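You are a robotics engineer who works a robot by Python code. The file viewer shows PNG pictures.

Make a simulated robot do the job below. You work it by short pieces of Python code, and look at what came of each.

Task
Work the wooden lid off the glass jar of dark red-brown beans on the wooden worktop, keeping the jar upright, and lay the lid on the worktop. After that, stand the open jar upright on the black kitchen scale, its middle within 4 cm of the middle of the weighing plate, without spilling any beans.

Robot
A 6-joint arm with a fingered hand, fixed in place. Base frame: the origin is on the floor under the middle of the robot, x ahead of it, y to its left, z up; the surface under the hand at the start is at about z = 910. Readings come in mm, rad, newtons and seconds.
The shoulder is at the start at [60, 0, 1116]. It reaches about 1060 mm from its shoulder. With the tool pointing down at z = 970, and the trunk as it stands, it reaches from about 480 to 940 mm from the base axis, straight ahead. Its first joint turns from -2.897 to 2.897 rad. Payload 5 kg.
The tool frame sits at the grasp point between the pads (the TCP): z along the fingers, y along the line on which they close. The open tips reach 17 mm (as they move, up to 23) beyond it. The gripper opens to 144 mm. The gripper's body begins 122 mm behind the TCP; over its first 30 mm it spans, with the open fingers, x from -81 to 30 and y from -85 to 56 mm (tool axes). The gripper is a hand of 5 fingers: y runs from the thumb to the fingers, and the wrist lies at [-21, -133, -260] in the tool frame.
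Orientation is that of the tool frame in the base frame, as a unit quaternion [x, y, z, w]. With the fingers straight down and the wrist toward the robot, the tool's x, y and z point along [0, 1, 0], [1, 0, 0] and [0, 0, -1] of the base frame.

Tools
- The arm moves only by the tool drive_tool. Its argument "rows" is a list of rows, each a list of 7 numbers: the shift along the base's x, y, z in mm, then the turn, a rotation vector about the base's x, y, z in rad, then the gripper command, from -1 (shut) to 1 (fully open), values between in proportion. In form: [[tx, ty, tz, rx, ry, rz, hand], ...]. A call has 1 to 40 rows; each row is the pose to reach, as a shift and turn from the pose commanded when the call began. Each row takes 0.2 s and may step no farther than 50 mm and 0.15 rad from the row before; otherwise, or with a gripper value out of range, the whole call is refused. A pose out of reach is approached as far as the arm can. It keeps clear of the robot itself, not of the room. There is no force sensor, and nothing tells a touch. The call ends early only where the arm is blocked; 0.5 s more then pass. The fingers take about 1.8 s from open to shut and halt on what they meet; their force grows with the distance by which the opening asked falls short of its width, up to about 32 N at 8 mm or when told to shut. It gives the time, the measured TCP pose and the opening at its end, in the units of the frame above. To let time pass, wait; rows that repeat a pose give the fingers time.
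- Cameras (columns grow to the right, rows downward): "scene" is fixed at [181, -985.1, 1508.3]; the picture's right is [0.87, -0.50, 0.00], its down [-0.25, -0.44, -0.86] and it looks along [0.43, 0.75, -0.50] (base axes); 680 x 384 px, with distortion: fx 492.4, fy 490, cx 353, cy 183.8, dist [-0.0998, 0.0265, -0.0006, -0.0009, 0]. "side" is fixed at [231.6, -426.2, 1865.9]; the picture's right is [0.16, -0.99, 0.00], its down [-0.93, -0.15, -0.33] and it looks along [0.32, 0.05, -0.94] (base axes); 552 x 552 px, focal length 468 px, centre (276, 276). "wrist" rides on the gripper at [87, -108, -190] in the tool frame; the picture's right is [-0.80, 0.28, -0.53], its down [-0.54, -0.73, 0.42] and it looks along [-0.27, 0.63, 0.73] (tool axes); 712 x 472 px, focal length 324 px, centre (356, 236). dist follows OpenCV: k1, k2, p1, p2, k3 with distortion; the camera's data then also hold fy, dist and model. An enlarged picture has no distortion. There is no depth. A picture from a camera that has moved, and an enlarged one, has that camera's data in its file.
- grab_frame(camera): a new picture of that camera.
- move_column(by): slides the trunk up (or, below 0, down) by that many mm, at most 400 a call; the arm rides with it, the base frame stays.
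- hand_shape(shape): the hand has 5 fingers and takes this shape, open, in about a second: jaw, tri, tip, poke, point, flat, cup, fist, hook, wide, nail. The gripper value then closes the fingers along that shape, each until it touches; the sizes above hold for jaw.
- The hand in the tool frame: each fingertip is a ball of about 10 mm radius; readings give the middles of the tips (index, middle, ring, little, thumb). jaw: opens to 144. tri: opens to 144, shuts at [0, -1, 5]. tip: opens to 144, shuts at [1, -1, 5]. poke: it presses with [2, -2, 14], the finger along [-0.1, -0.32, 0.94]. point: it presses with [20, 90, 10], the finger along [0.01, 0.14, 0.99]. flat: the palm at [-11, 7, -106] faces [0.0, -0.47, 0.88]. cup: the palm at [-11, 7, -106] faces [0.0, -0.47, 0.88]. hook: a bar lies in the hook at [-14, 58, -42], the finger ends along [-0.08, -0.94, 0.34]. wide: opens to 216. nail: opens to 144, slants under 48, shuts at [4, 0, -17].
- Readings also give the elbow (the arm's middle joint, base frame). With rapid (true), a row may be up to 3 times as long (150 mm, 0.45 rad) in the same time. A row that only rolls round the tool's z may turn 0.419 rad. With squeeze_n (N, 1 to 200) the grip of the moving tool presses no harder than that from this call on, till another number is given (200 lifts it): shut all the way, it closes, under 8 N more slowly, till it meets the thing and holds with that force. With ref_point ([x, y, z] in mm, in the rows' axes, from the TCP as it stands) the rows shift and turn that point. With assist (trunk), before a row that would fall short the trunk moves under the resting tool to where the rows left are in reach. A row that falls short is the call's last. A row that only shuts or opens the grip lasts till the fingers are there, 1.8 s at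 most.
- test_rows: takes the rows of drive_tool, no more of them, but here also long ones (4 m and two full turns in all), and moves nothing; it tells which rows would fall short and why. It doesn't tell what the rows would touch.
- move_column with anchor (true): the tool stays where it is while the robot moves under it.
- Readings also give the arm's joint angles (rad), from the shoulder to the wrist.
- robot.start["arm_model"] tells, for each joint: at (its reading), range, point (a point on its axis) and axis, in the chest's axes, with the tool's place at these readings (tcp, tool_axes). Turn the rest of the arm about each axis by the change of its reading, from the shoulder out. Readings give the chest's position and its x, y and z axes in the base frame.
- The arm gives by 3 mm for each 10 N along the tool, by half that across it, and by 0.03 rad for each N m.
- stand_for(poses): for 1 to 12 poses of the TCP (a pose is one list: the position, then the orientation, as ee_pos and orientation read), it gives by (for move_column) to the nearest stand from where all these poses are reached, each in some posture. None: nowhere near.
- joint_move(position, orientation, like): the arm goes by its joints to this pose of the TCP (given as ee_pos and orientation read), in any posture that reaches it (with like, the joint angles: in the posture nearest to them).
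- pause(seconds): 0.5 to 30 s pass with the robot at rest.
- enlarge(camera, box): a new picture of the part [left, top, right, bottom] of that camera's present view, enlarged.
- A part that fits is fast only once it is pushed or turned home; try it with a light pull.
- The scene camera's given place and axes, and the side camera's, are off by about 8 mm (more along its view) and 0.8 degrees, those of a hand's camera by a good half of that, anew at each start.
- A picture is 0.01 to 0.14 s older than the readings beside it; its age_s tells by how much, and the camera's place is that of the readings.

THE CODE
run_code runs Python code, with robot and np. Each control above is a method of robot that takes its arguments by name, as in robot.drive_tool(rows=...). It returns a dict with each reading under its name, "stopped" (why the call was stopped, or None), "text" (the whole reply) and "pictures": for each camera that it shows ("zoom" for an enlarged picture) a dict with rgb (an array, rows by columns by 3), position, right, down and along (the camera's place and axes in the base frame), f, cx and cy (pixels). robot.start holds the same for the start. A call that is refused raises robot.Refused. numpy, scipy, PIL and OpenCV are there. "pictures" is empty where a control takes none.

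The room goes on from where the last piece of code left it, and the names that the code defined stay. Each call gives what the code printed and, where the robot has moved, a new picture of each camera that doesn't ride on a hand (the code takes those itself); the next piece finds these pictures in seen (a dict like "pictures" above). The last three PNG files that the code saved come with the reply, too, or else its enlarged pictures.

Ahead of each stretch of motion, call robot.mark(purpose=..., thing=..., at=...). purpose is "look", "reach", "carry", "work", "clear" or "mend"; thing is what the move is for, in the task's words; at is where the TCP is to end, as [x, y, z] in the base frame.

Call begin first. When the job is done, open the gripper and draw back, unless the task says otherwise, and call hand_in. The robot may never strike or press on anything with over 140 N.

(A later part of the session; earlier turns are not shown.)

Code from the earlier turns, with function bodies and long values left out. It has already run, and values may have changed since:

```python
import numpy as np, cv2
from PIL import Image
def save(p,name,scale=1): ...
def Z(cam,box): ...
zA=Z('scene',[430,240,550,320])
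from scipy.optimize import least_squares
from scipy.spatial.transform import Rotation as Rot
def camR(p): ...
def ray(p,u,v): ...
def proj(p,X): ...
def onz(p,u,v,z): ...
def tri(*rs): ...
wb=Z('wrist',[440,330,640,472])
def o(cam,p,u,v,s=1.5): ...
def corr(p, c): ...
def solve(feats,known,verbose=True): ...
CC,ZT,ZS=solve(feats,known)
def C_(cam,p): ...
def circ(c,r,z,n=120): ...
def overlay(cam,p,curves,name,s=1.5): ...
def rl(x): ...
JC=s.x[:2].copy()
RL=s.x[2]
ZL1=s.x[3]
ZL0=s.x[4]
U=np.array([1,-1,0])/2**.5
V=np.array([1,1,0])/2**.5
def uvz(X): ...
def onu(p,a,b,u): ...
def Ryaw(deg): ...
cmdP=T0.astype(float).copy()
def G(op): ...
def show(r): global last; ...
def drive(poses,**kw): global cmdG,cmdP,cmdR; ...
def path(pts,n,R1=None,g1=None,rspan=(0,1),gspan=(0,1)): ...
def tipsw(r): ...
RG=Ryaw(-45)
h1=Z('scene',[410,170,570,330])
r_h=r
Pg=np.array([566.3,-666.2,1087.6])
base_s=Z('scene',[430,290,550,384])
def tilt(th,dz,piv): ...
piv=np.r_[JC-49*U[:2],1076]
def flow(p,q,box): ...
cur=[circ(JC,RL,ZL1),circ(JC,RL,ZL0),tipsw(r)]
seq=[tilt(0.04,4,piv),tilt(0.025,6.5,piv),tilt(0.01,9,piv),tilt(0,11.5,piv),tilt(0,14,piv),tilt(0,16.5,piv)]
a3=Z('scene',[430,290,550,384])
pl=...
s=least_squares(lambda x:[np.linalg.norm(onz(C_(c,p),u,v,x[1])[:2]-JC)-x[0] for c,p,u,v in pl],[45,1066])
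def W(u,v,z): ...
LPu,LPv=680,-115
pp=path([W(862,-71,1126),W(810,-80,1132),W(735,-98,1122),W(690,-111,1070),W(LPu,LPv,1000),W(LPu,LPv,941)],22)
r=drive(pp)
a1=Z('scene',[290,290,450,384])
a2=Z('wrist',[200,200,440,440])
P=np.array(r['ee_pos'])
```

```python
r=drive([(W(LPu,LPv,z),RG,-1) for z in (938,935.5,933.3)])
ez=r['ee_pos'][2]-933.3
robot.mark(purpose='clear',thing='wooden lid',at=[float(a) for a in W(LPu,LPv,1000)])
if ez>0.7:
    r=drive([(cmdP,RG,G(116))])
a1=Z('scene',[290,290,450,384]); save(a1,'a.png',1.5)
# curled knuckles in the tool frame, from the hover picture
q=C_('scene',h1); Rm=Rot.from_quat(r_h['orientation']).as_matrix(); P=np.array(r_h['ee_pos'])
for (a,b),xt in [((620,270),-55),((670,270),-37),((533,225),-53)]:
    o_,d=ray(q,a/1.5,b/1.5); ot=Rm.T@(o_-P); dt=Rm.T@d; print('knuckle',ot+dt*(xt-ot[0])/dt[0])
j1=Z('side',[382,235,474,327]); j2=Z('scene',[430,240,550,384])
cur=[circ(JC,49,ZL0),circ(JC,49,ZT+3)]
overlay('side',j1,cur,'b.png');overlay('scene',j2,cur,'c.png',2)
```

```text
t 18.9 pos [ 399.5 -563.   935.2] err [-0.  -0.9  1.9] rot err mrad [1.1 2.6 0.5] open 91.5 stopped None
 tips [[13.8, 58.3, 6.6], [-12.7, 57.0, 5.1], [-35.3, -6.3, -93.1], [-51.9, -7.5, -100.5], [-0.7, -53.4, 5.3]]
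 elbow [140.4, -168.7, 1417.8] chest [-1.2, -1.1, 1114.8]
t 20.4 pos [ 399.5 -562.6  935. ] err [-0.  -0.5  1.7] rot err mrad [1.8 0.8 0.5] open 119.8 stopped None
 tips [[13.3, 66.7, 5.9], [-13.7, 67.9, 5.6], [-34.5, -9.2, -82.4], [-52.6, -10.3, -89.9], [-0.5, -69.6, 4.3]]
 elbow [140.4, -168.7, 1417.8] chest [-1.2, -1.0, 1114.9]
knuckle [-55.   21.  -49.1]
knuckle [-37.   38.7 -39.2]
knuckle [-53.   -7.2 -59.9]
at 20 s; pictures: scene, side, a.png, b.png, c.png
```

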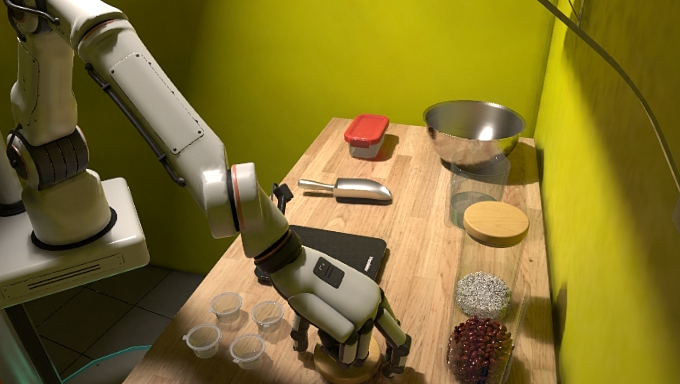

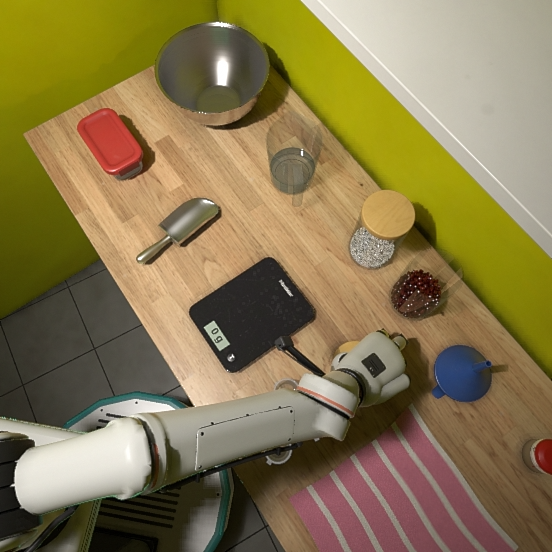

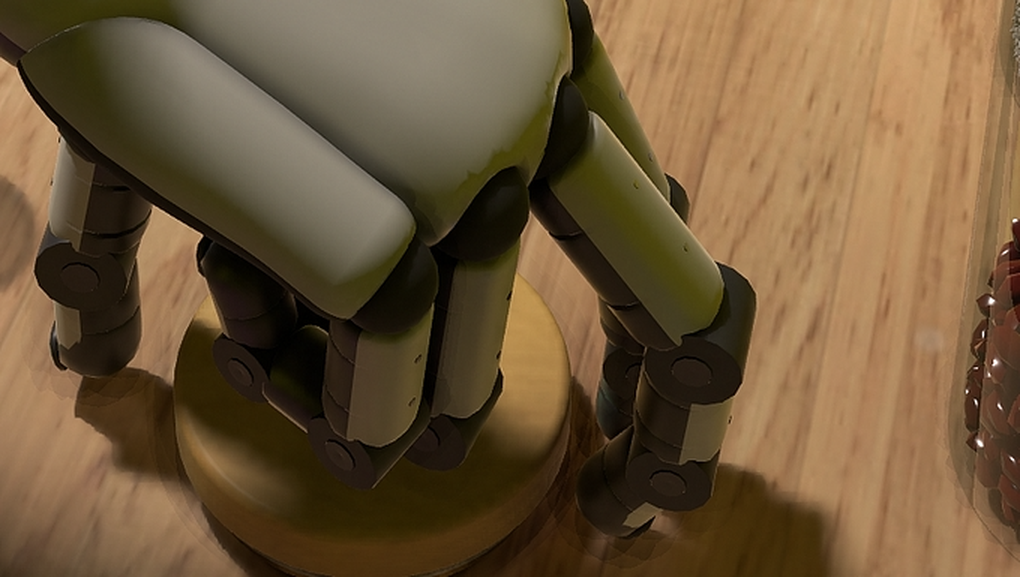

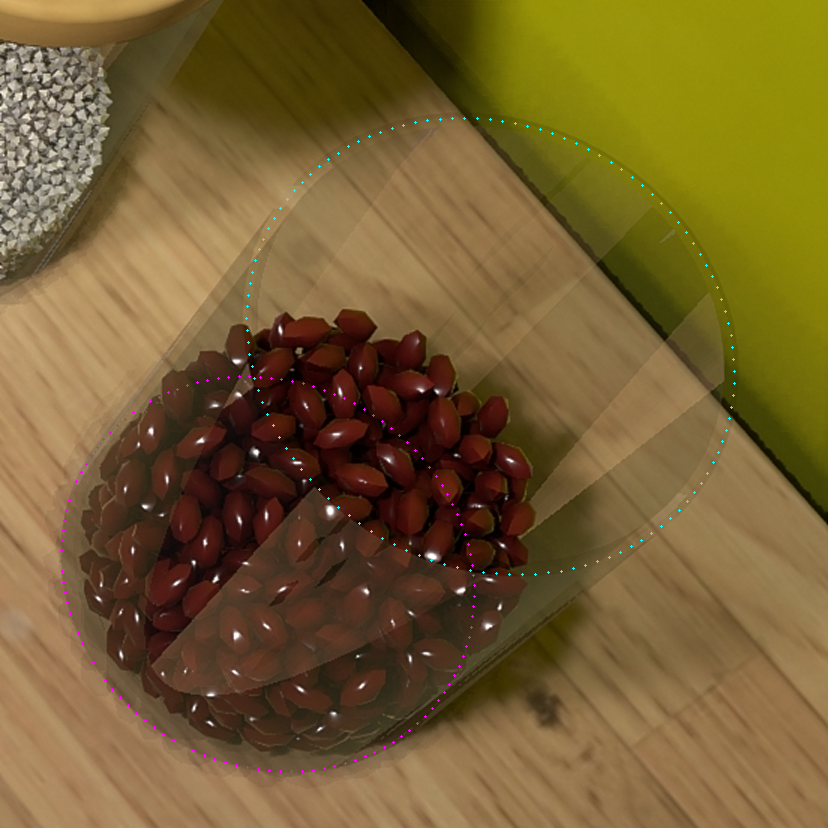

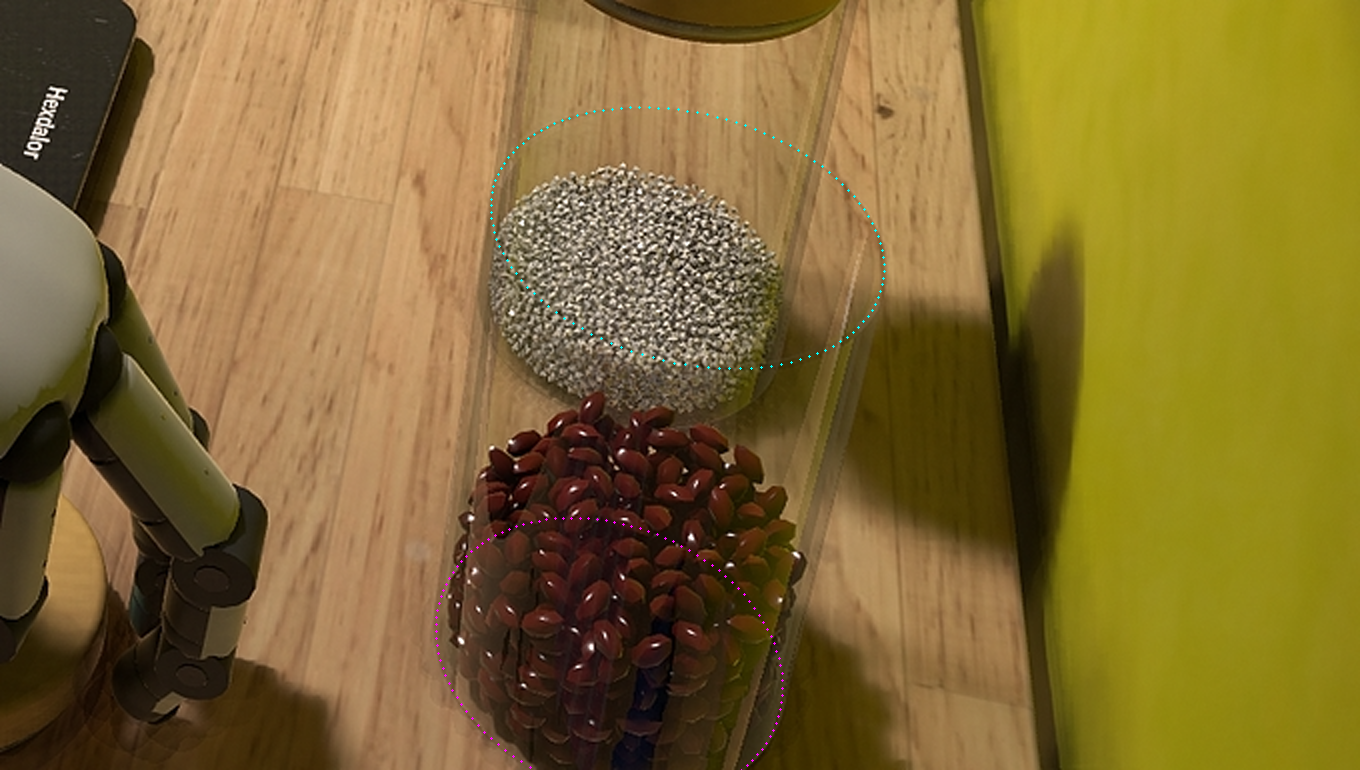

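```python
robot.mark(purpose='reach',thing='open glass jar of beans',at=[566.,-665.,1061.5])
Pj=np.array([566.3,-666.0,1060.3]); ju,jv,_=uvz(Pj)
pp=path([W(LPu,LPv,985),W(688,-113,1065),W(720,-105,1110),W(790,-86,1122),W(850,-73,1119),W(ju,jv,1098),W(ju,jv,1080),Pj],23,g1=G(118))
print(np.array([uvz(p[0]) for p in pp]))
# keep the last part straight down over the rim
r=drive(pp[:-9]+path([pp[-10][0]],1)[:0]+[(p,R,g) for p,R,g in pp[-9:]]) if False else None
```

```text
[[ 680.  -115.   935.1]
 [ 680.  -115.   940.6]
 [ 680.  -115.   949.5]
 [ 680.  -115.   961.8]
 [ 680.  -115.   977.1]
 [ 680.2 -115.   995.4]
 [ 681.3 -114.7 1016.7]
 [ 683.8 -114.  1039.8]
 [ 687.6 -113.1 1063. ]
 [ 697.6 -110.6 1087.6]
 [ 715.8 -106.1 1107.8]
 [ 737.1 -100.4 1115.3]
 [ 763.3  -93.  1120.2]
 [ 789.3  -86.2 1122. ]
 [ 814.   -80.3 1121.6]
 [ 836.9  -75.3 1120.3]
 [ 855.1  -72.3 1117.3]
 [ 869.9  -70.6 1103.4]
 [ 871.4  -70.5 1089.1]
 [ 871.4  -70.5 1076.5]
 [ 871.4  -70.5 1067.5]
 [ 871.4  -70.5 1062.1]
 [ 871.4  -70.5 1060.3]]
at 20 s; pictures: none, as the robot has not moved
```

```python
r=drive(pp); t=tipsw(r); print(t, np.linalg.norm(t[:,:2]-JC,axis=1))
a3=Z('scene',[430,290,550,384]); fl=flow(base_s,a3,(220,200,380,340)); print('beans shift',fl)
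if not r['stopped'] and abs(fl[0])+abs(fl[1])<3 and np.linalg.norm(np.array(r['ee_pos'])[:2]-JC)<3:
    r=drive([(Pj,RG,G(108)),(Pj,RG,G(98)),(Pj,RG,G(88)),(Pj,RG,-1)]); print(tipsw(r)); r_jar=r
a1=Z('scene',[420,230,570,330]); wj=Z('wrist',[200,200,440,440]); a3=Z('scene',[430,290,550,384]); print(flow(base_s,a3,(220,200,380,340)))
cur=[circ(JC,49,ZL0),tipsw(r)]
overlay('scene',a1,cur,'a.png');overlay('wrist',wj,cur,'b.png')
sc2=Z('scene',[245,215,400,305]); 
corn=np.array([[470.4,-211.3],[595.9,-336.3],[593.2,-369.6],[505.1,-458.1],[472.2,-455.3],[351.2,-330.2],[352.6,-299.5],[442.5,-210.8]])
print(uvz(np.c_[corn,np.full(8,ZS)]))
```

```text
t 25.4 pos [ 567.1 -664.7 1060.4] err [0.8 1.3 0.1] rot err mrad [1.1 2.6 0.5] open 119.7 stopped None
 tips [[12.5, 69.1, 6.1], [-13.5, 69.5, 5.7], [-35.3, -10.6, -77.6], [-53.0, -12.5, -88.0], [-0.2, -69.5, 3.8]]
 elbow [225.0, -245.5, 1315.0] chest [0.7, -1.2, 1115.9]
[[ 624.8 -704.7 1054.1]
 [ 606.7 -723.4 1054.5]
 [ 534.9 -682.3 1138.1]
 [ 521.  -693.5 1148.5]
 [ 517.8 -615.7 1056.8]] [70.9 71.1 35.6 53.2 69. ]
beans shift (0, 0, 0.77)
t 27.6 pos [ 567.1 -666.5 1059.9] err [ 0.8 -0.5 -0.4] rot err mrad [1.8 0.8 0.5] open 88.1 stopped None
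 tips [[12.8, 57.4, 5.6], [-12.3, 57.3, 4.8], [-35.8, -8.3, -91.6], [-52.6, -7.6, -98.6], [0.7, -54.3, 4.3]]
 elbow [225.0, -245.5, 1315.0] chest [0.7, -1.1, 1115.8]
[[ 616.8 -698.  1054.2]
 [ 598.9 -715.7 1055. ]
 [ 536.  -686.1 1151.5]
 [ 524.6 -698.5 1158.5]
 [ 529.2 -627.6 1055.7]]
(3, 0, 0.73)
[[482.  183.2 930.7]
 [659.2 183.6 930.7]
 [680.8 158.1 930.7]
 [681.1  33.2 930.7]
 [655.8  12.  930.7]
 [481.8  14.8 930.7]
 [461.1  37.5 930.7]
 [462.  163.8 930.7]]
at 28 s; pictures: scene, side, a.png, b.png
```

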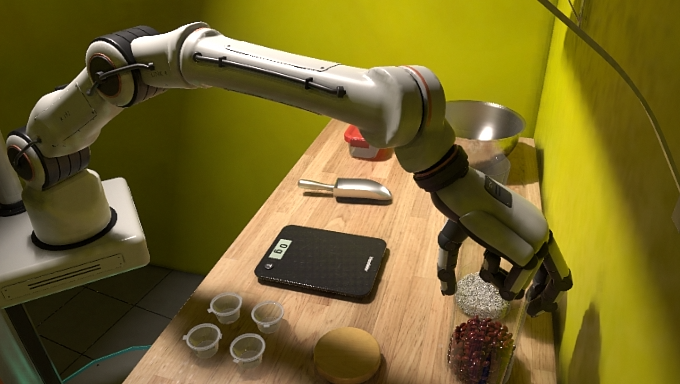

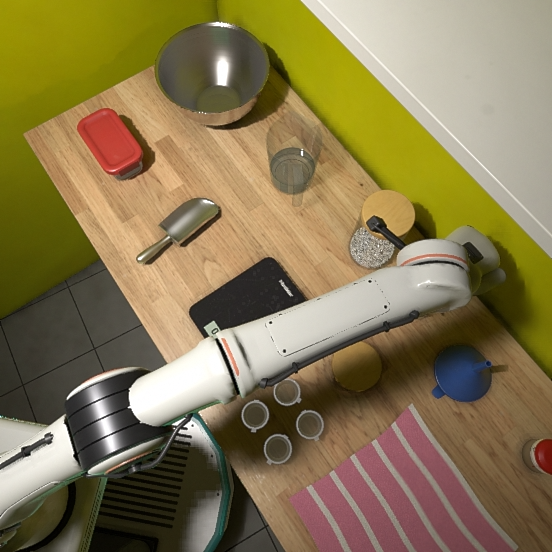

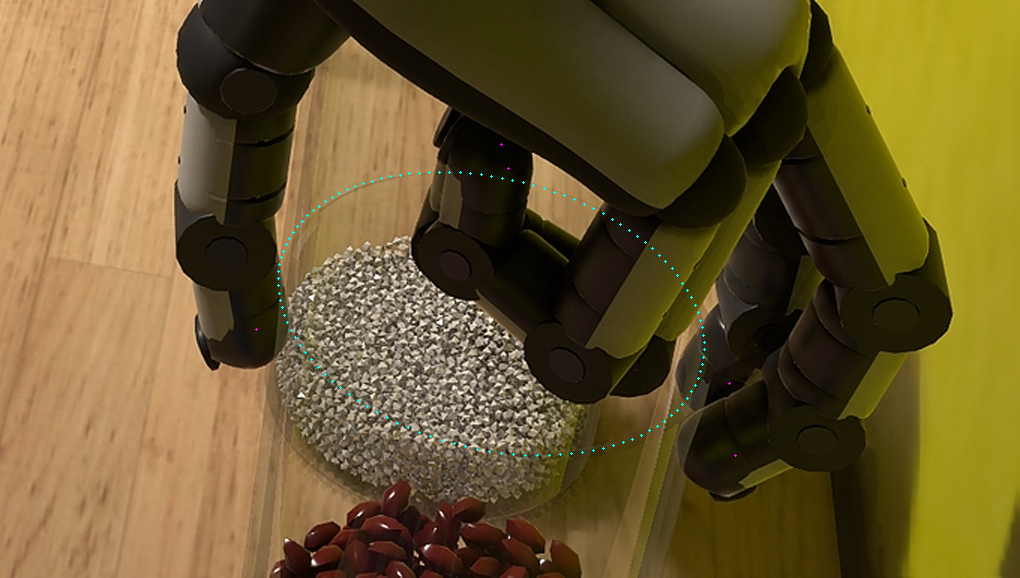

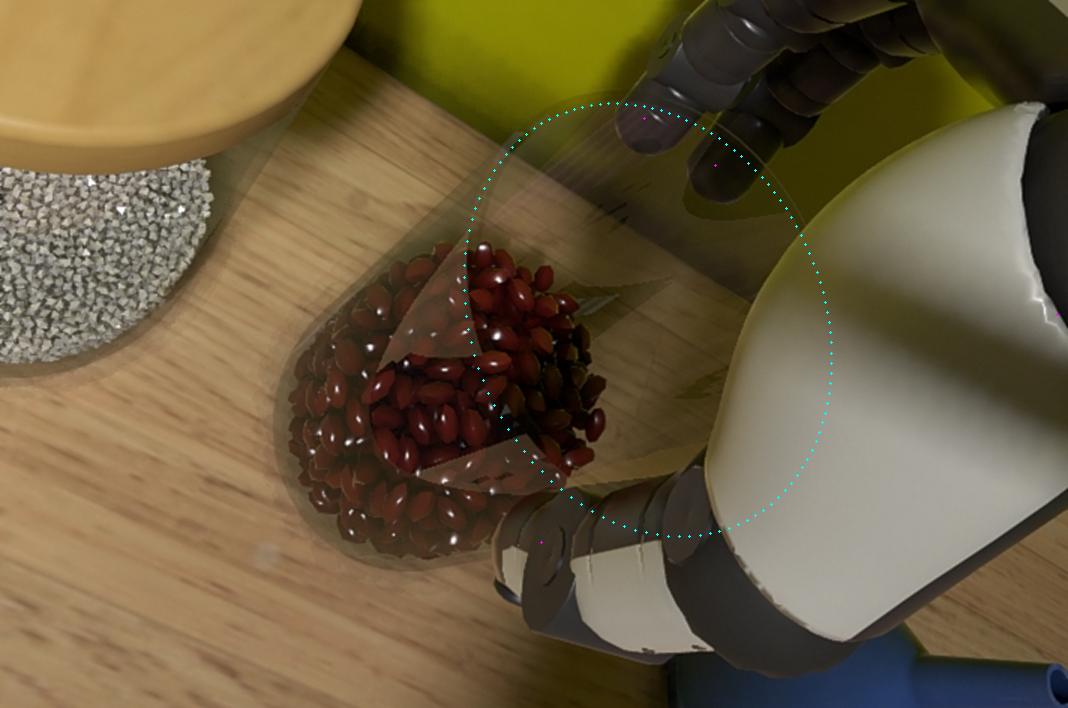

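```python
SU,SV=577,98
robot.mark(purpose='carry',thing='open glass jar of beans to the kitchen scale',at=[float(a) for a in W(SU,SV,1078.5)])
r=drive(path([W(ju-3,jv,1085)],6))
wj2=Z('wrist',[200,200,440,440]); a3=Z('scene',[430,290,550,384]); print('in hand',flow(wj,wj2,(210,240,320,350)),'scene',flow(base_s,a3,(220,200,380,340)))
save(wj2,'a.png',1.5); Image.fromarray(np.vstack([base_s['rgb'],a3['rgb']])).save('c.png')
```

```text
t 29.1 pos [ 564.8 -664.4 1084.3] err [ 0.6 -0.5 -0.7] rot err mrad [1.1 2.6 0.5] open 87.9 stopped None
 tips [[13.2, 57.9, 6.0], [-12.3, 57.3, 4.8], [-34.7, -6.8, -92.3], [-51.6, -7.8, -99.2], [0.7, -54.3, 4.3]]
 elbow [222.0, -240.7, 1317.0] chest [1.1, -1.6, 1115.8]
in hand (-1, -1, 0.95) scene (6, -47, 0.68)
at 29 s; pictures: scene, side, a.png, c.png
```

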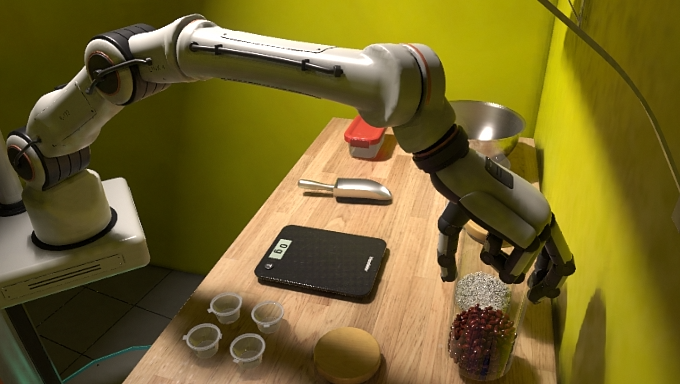

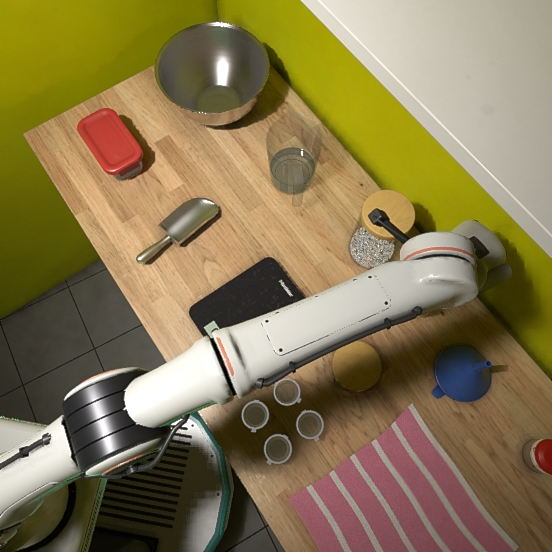

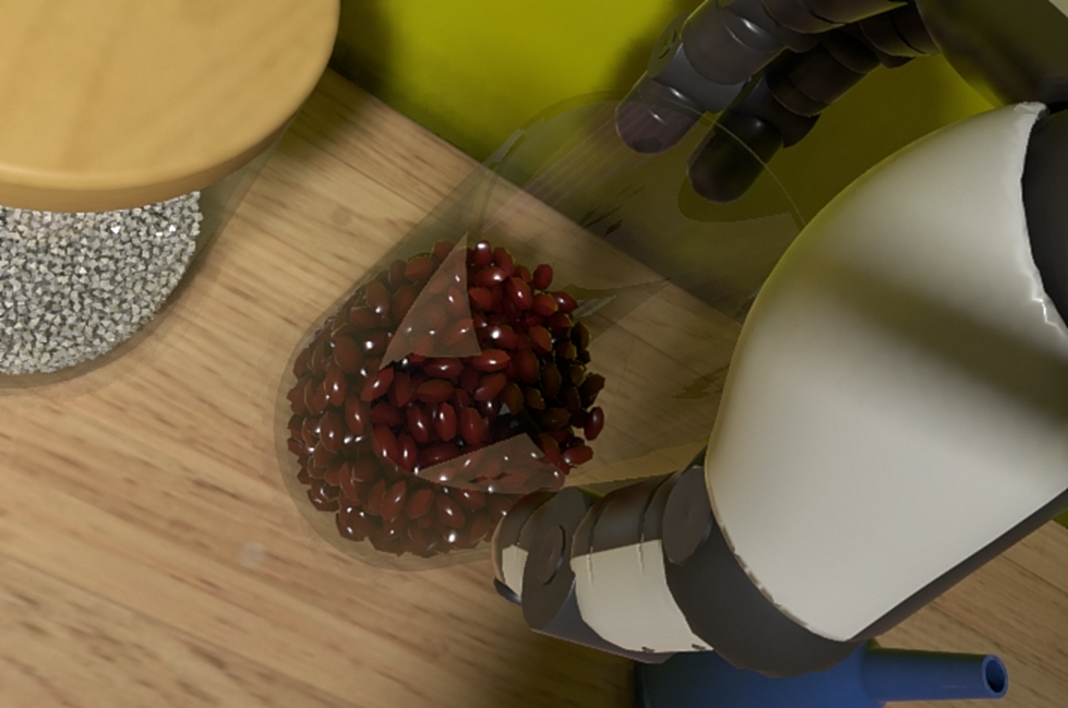

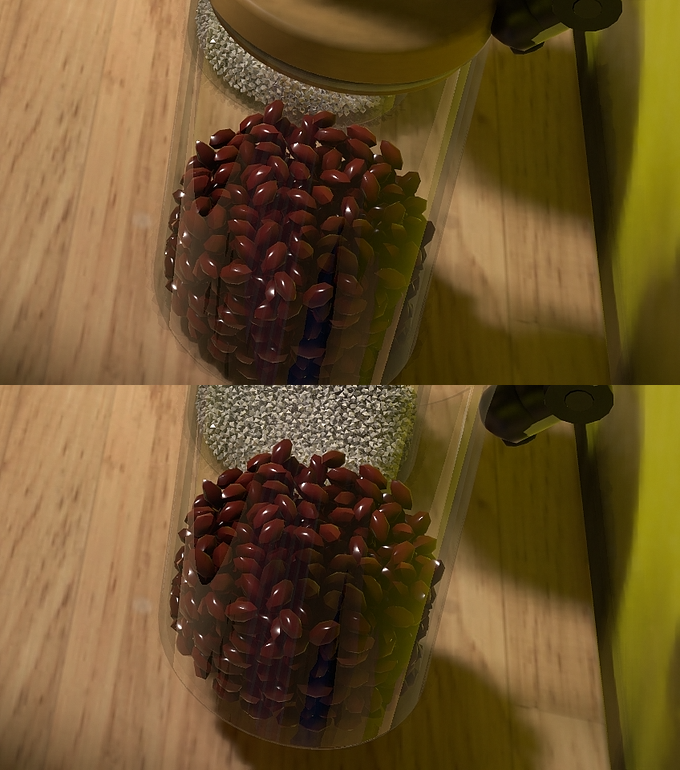

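```python
pp=path([W(838,-64,1104),W(765,-30,1112),W(665,45,1113),W(595,90,1108),W(SU,SV,1085)],22)
r=drive(pp)
wj3=Z('wrist',[200,200,440,440]); print('in hand',flow(wj,wj3,(210,240,320,350)))
a1=Z('scene',[235,130,415,310]); P=np.array(r['ee_pos'])+1.5*U
cur=[circ(P,49,P[2]-147.5),circ(W(571,98,0),49,ZS)]
overlay('scene',a1,cur,'a.png',2); overlay('wrist',wj3,cur,'b.png')
```

```text
t 33.9 pos [ 478.  -337.5 1087. ] err [0.7 1.2 2. ] rot err mrad [1.1 2.6 0.5] open 86.9 stopped None
 tips [[13.2, 57.9, 6.0], [-12.3, 57.3, 4.8], [-35.0, -6.0, -93.3], [-51.6, -7.8, -99.2], [0.3, -54.2, 3.4]]
 elbow [65.5, -6.7, 1471.9] chest [0.6, -0.0, 1116.5]
in hand (1, 0, 0.5)
at 34 s; pictures: scene, side, a.png, b.png
```

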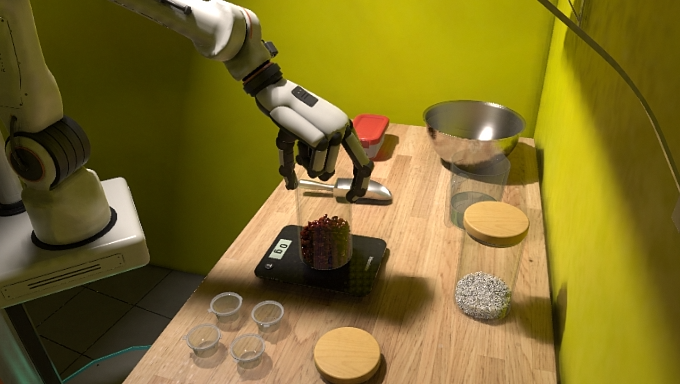

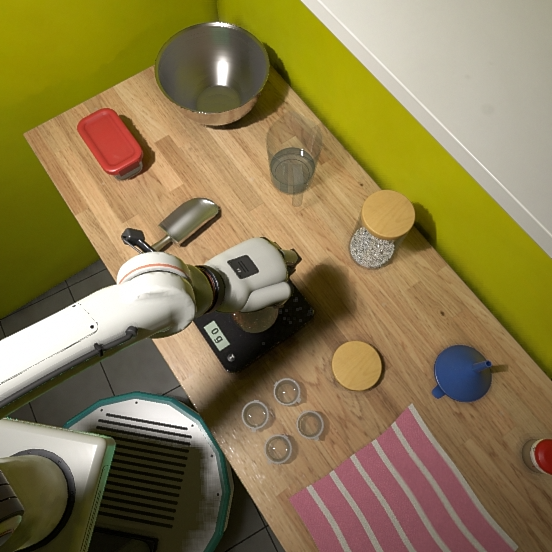

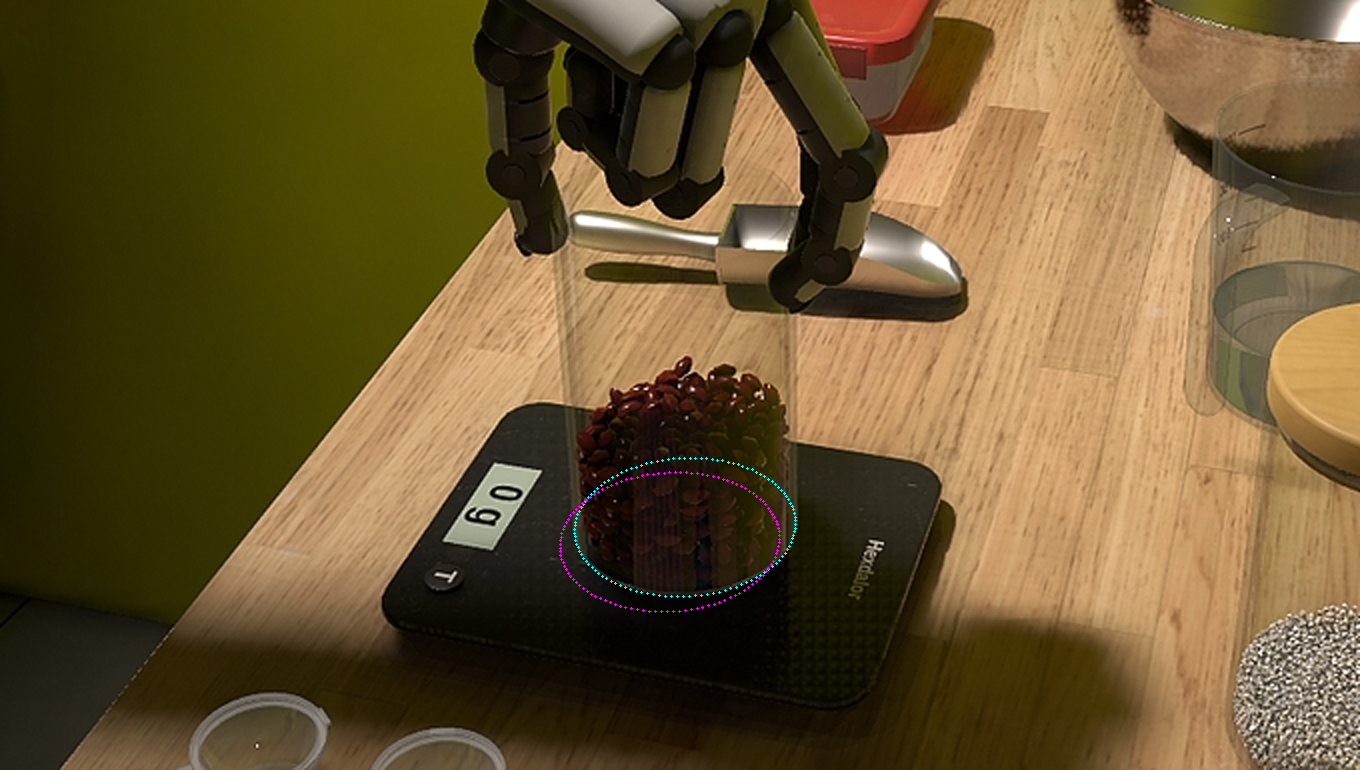

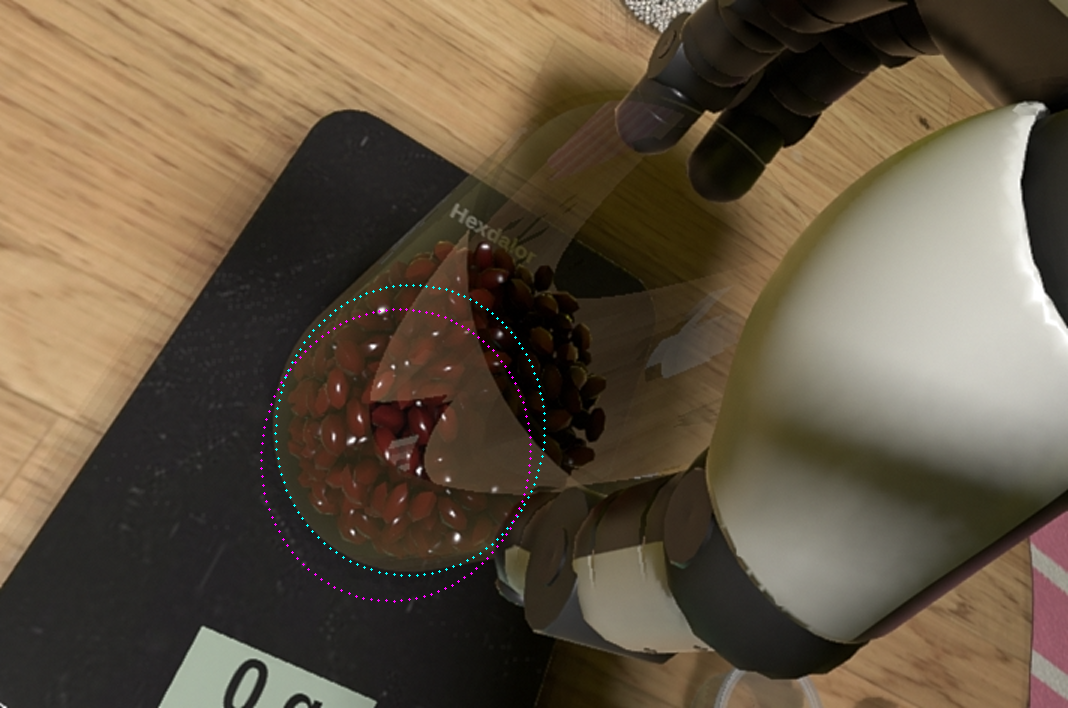

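```python
r=drive([(W(SU,SV,z),RG,-1) for z in (1082,1079.5,1077.7,1076.5)])
a1=Z('scene',[245,215,400,305]); save(a1,'a.png',1.5)
```

```text
t 34.9 pos [ 476.4 -338.3 1078.8] err [-0.9  0.4  2.3] rot err mrad [0.  0.  0.5] open 86.9 stopped None
 tips [[13.2, 57.9, 6.0], [-12.3, 57.3, 4.8], [-35.0, -6.0, -93.3], [-51.6, -7.8, -99.2], [-0.3, -55.4, 3.7]]
 elbow [67.4, -8.4, 1470.8] chest [0.5, 0.1, 1116.6]
at 35 s; pictures: scene, side, a.png
```

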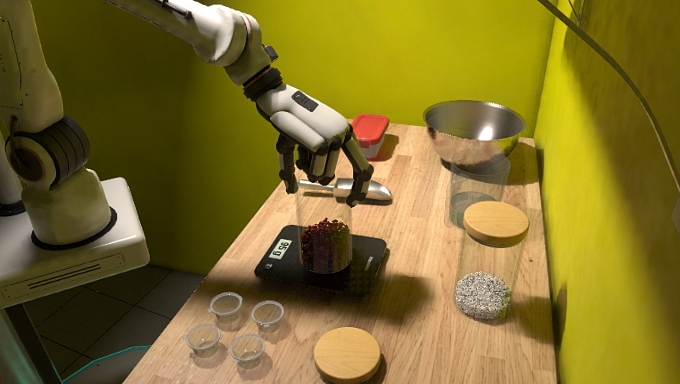

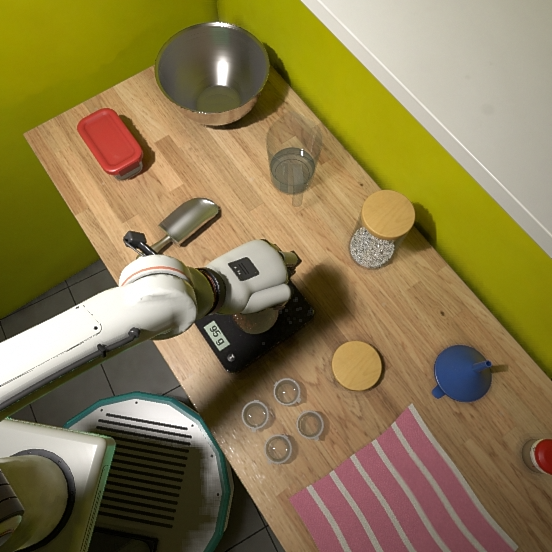

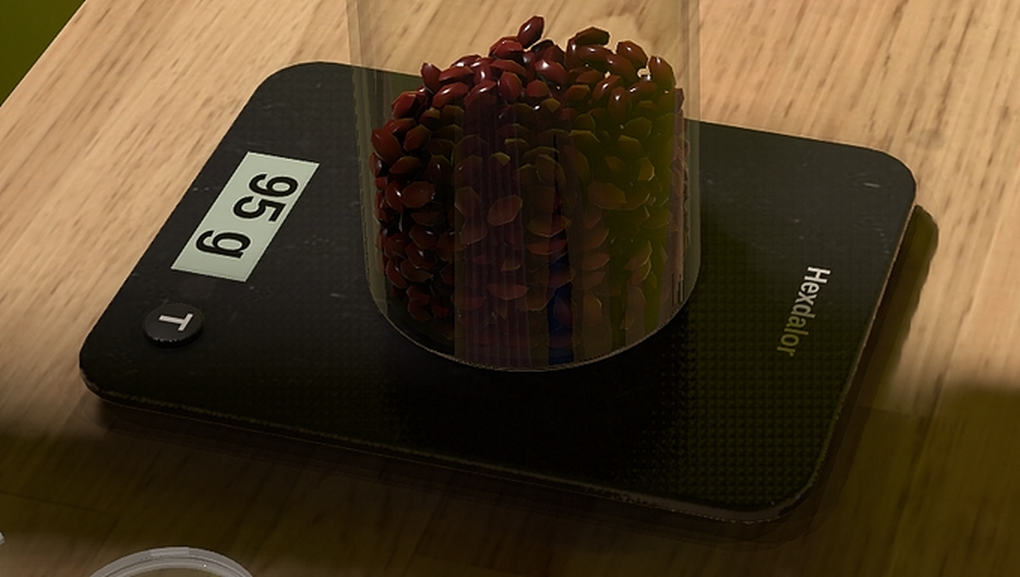

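```python
Pend=np.array([470.,-200.,1235.])
robot.mark(purpose='clear',thing='open glass jar on the kitchen scale',at=[float(a) for a in Pend])
Pr=W(SU,SV,1075.5)
r=drive([(Pr,RG,-1*1.0)][:0]+[(Pr,RG,G(84)),(Pr,RG,G(124))])
if r['opening']>112:
    pp=path([W(SU,SV,1110),W(SU,SV,1145),W(SU-25,SV+25,1200),Pend],13,Ryaw(-30),1.0,rspan=(0.35,1),gspan=(0,0.6))
    r=drive(pp)
f1=Z('scene',[235,150,415,310]); f2=Z('side',[180,235,400,405]); f3=Z('scene',[180,270,560,384])
c=W(571,98,0)
overlay('scene',f1,[circ(c,40,ZS)],'a.png',2); overlay('side',f2,[circ(c,40,ZS)],'b.png',2); save(f3,'c.png',2)
```

```text
t 37.5 pos [ 477.1 -337.9 1076.8] err [-0.2  0.8  1.3] rot err mrad [0.  0.  0.5] open 124.6 stopped None
 tips [[12.9, 72.5, 5.2], [-11.5, 71.2, 5.7], [-35.1, -9.9, -78.1], [-50.8, -11.9, -87.1], [0.0, -73.8, 3.5]]
 elbow [68.7, -7.5, 1474.9] chest [0.3, 0.3, 1116.6]
t 40.6 pos [ 469.6 -199.2 1235.1] err [-0.4  0.8  0.1] rot err mrad [-1.   1.7 -2.7] open 138.7 stopped None
 tips [[13.2, 81.4, 5.4], [-12.0, 82.3, 6.4], [-35.1, -9.9, -78.1], [-50.8, -11.9, -87.1], [0.3, -82.5, 3.2]]
 elbow [-20.0, 43.3, 1458.2] chest [0.2, -0.5, 1115.4]
at 41 s; pictures: scene, side, a.png, b.png, c.png
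```

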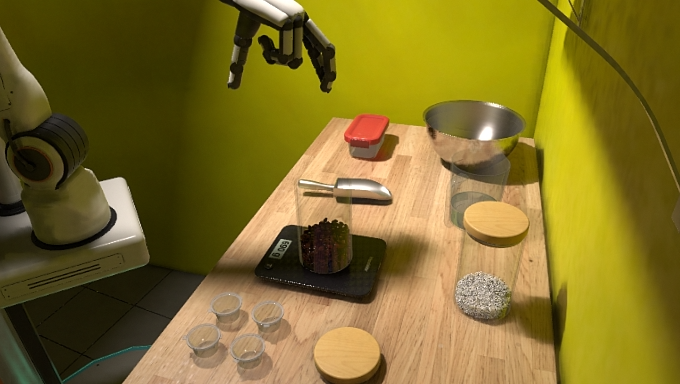

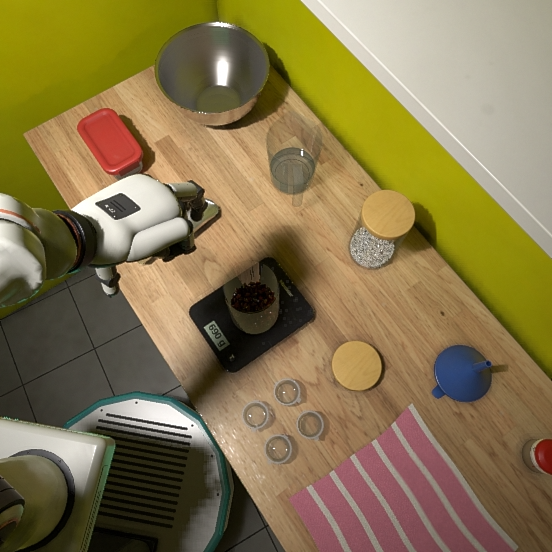

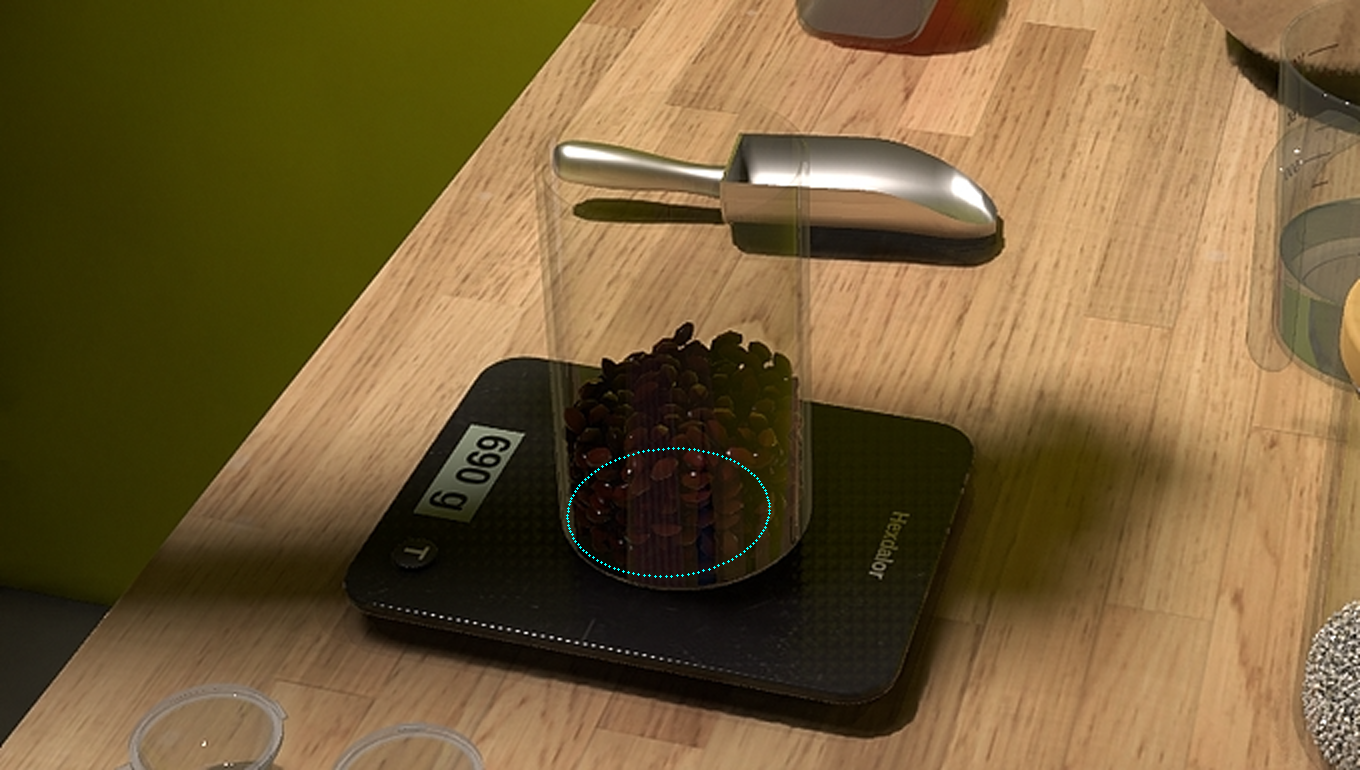

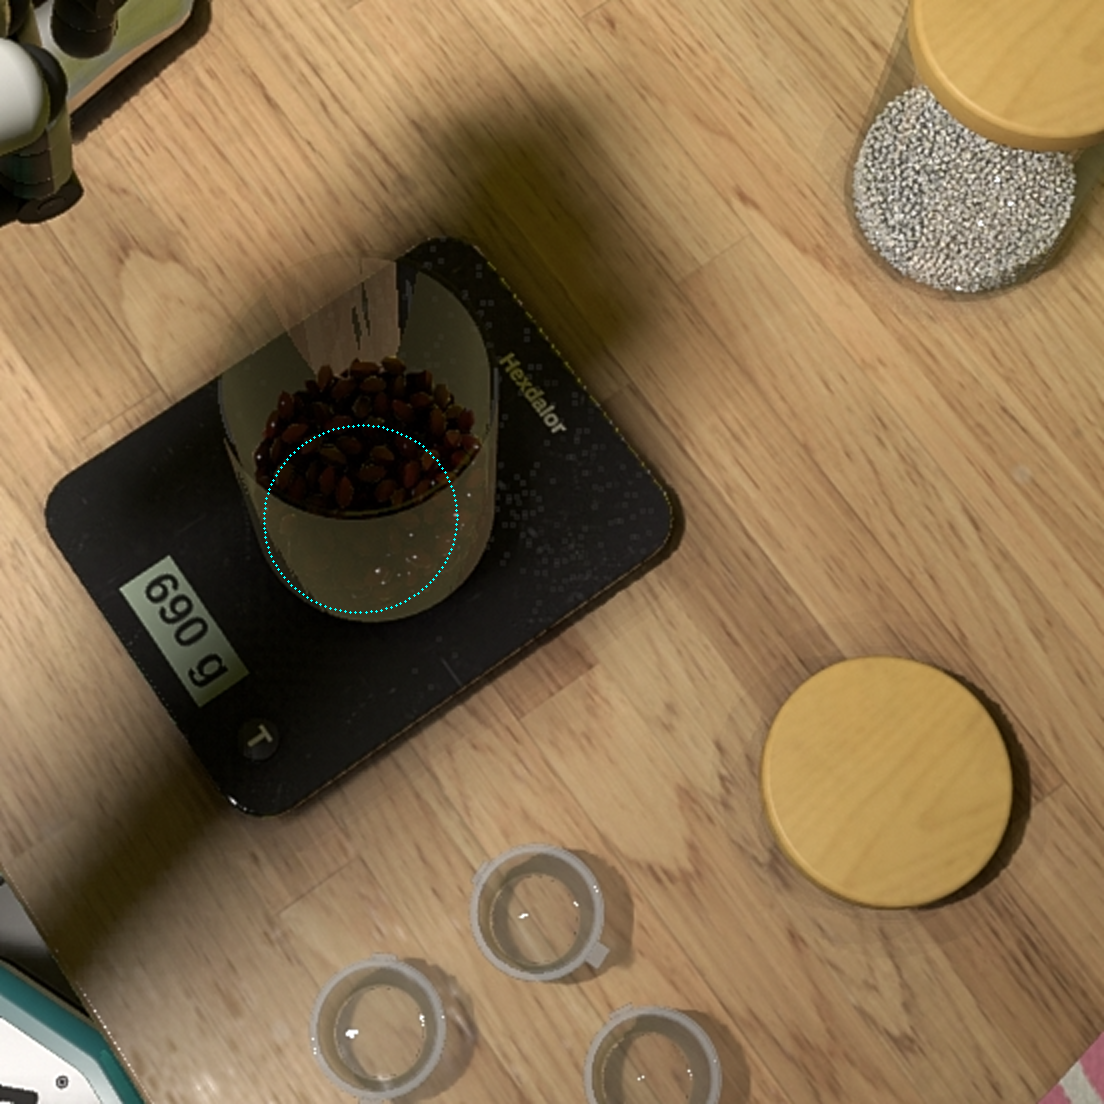

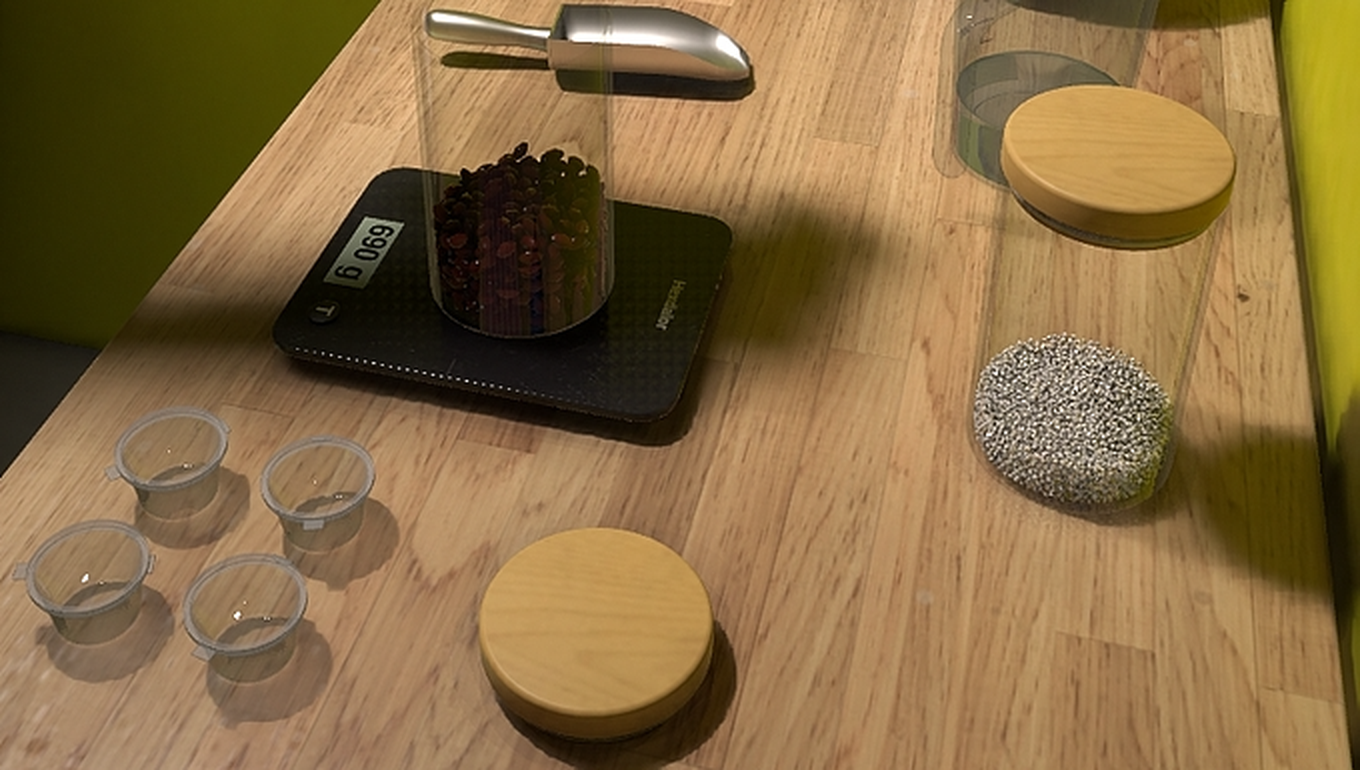

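Request:
hand_in()

```text
Handed in.
```

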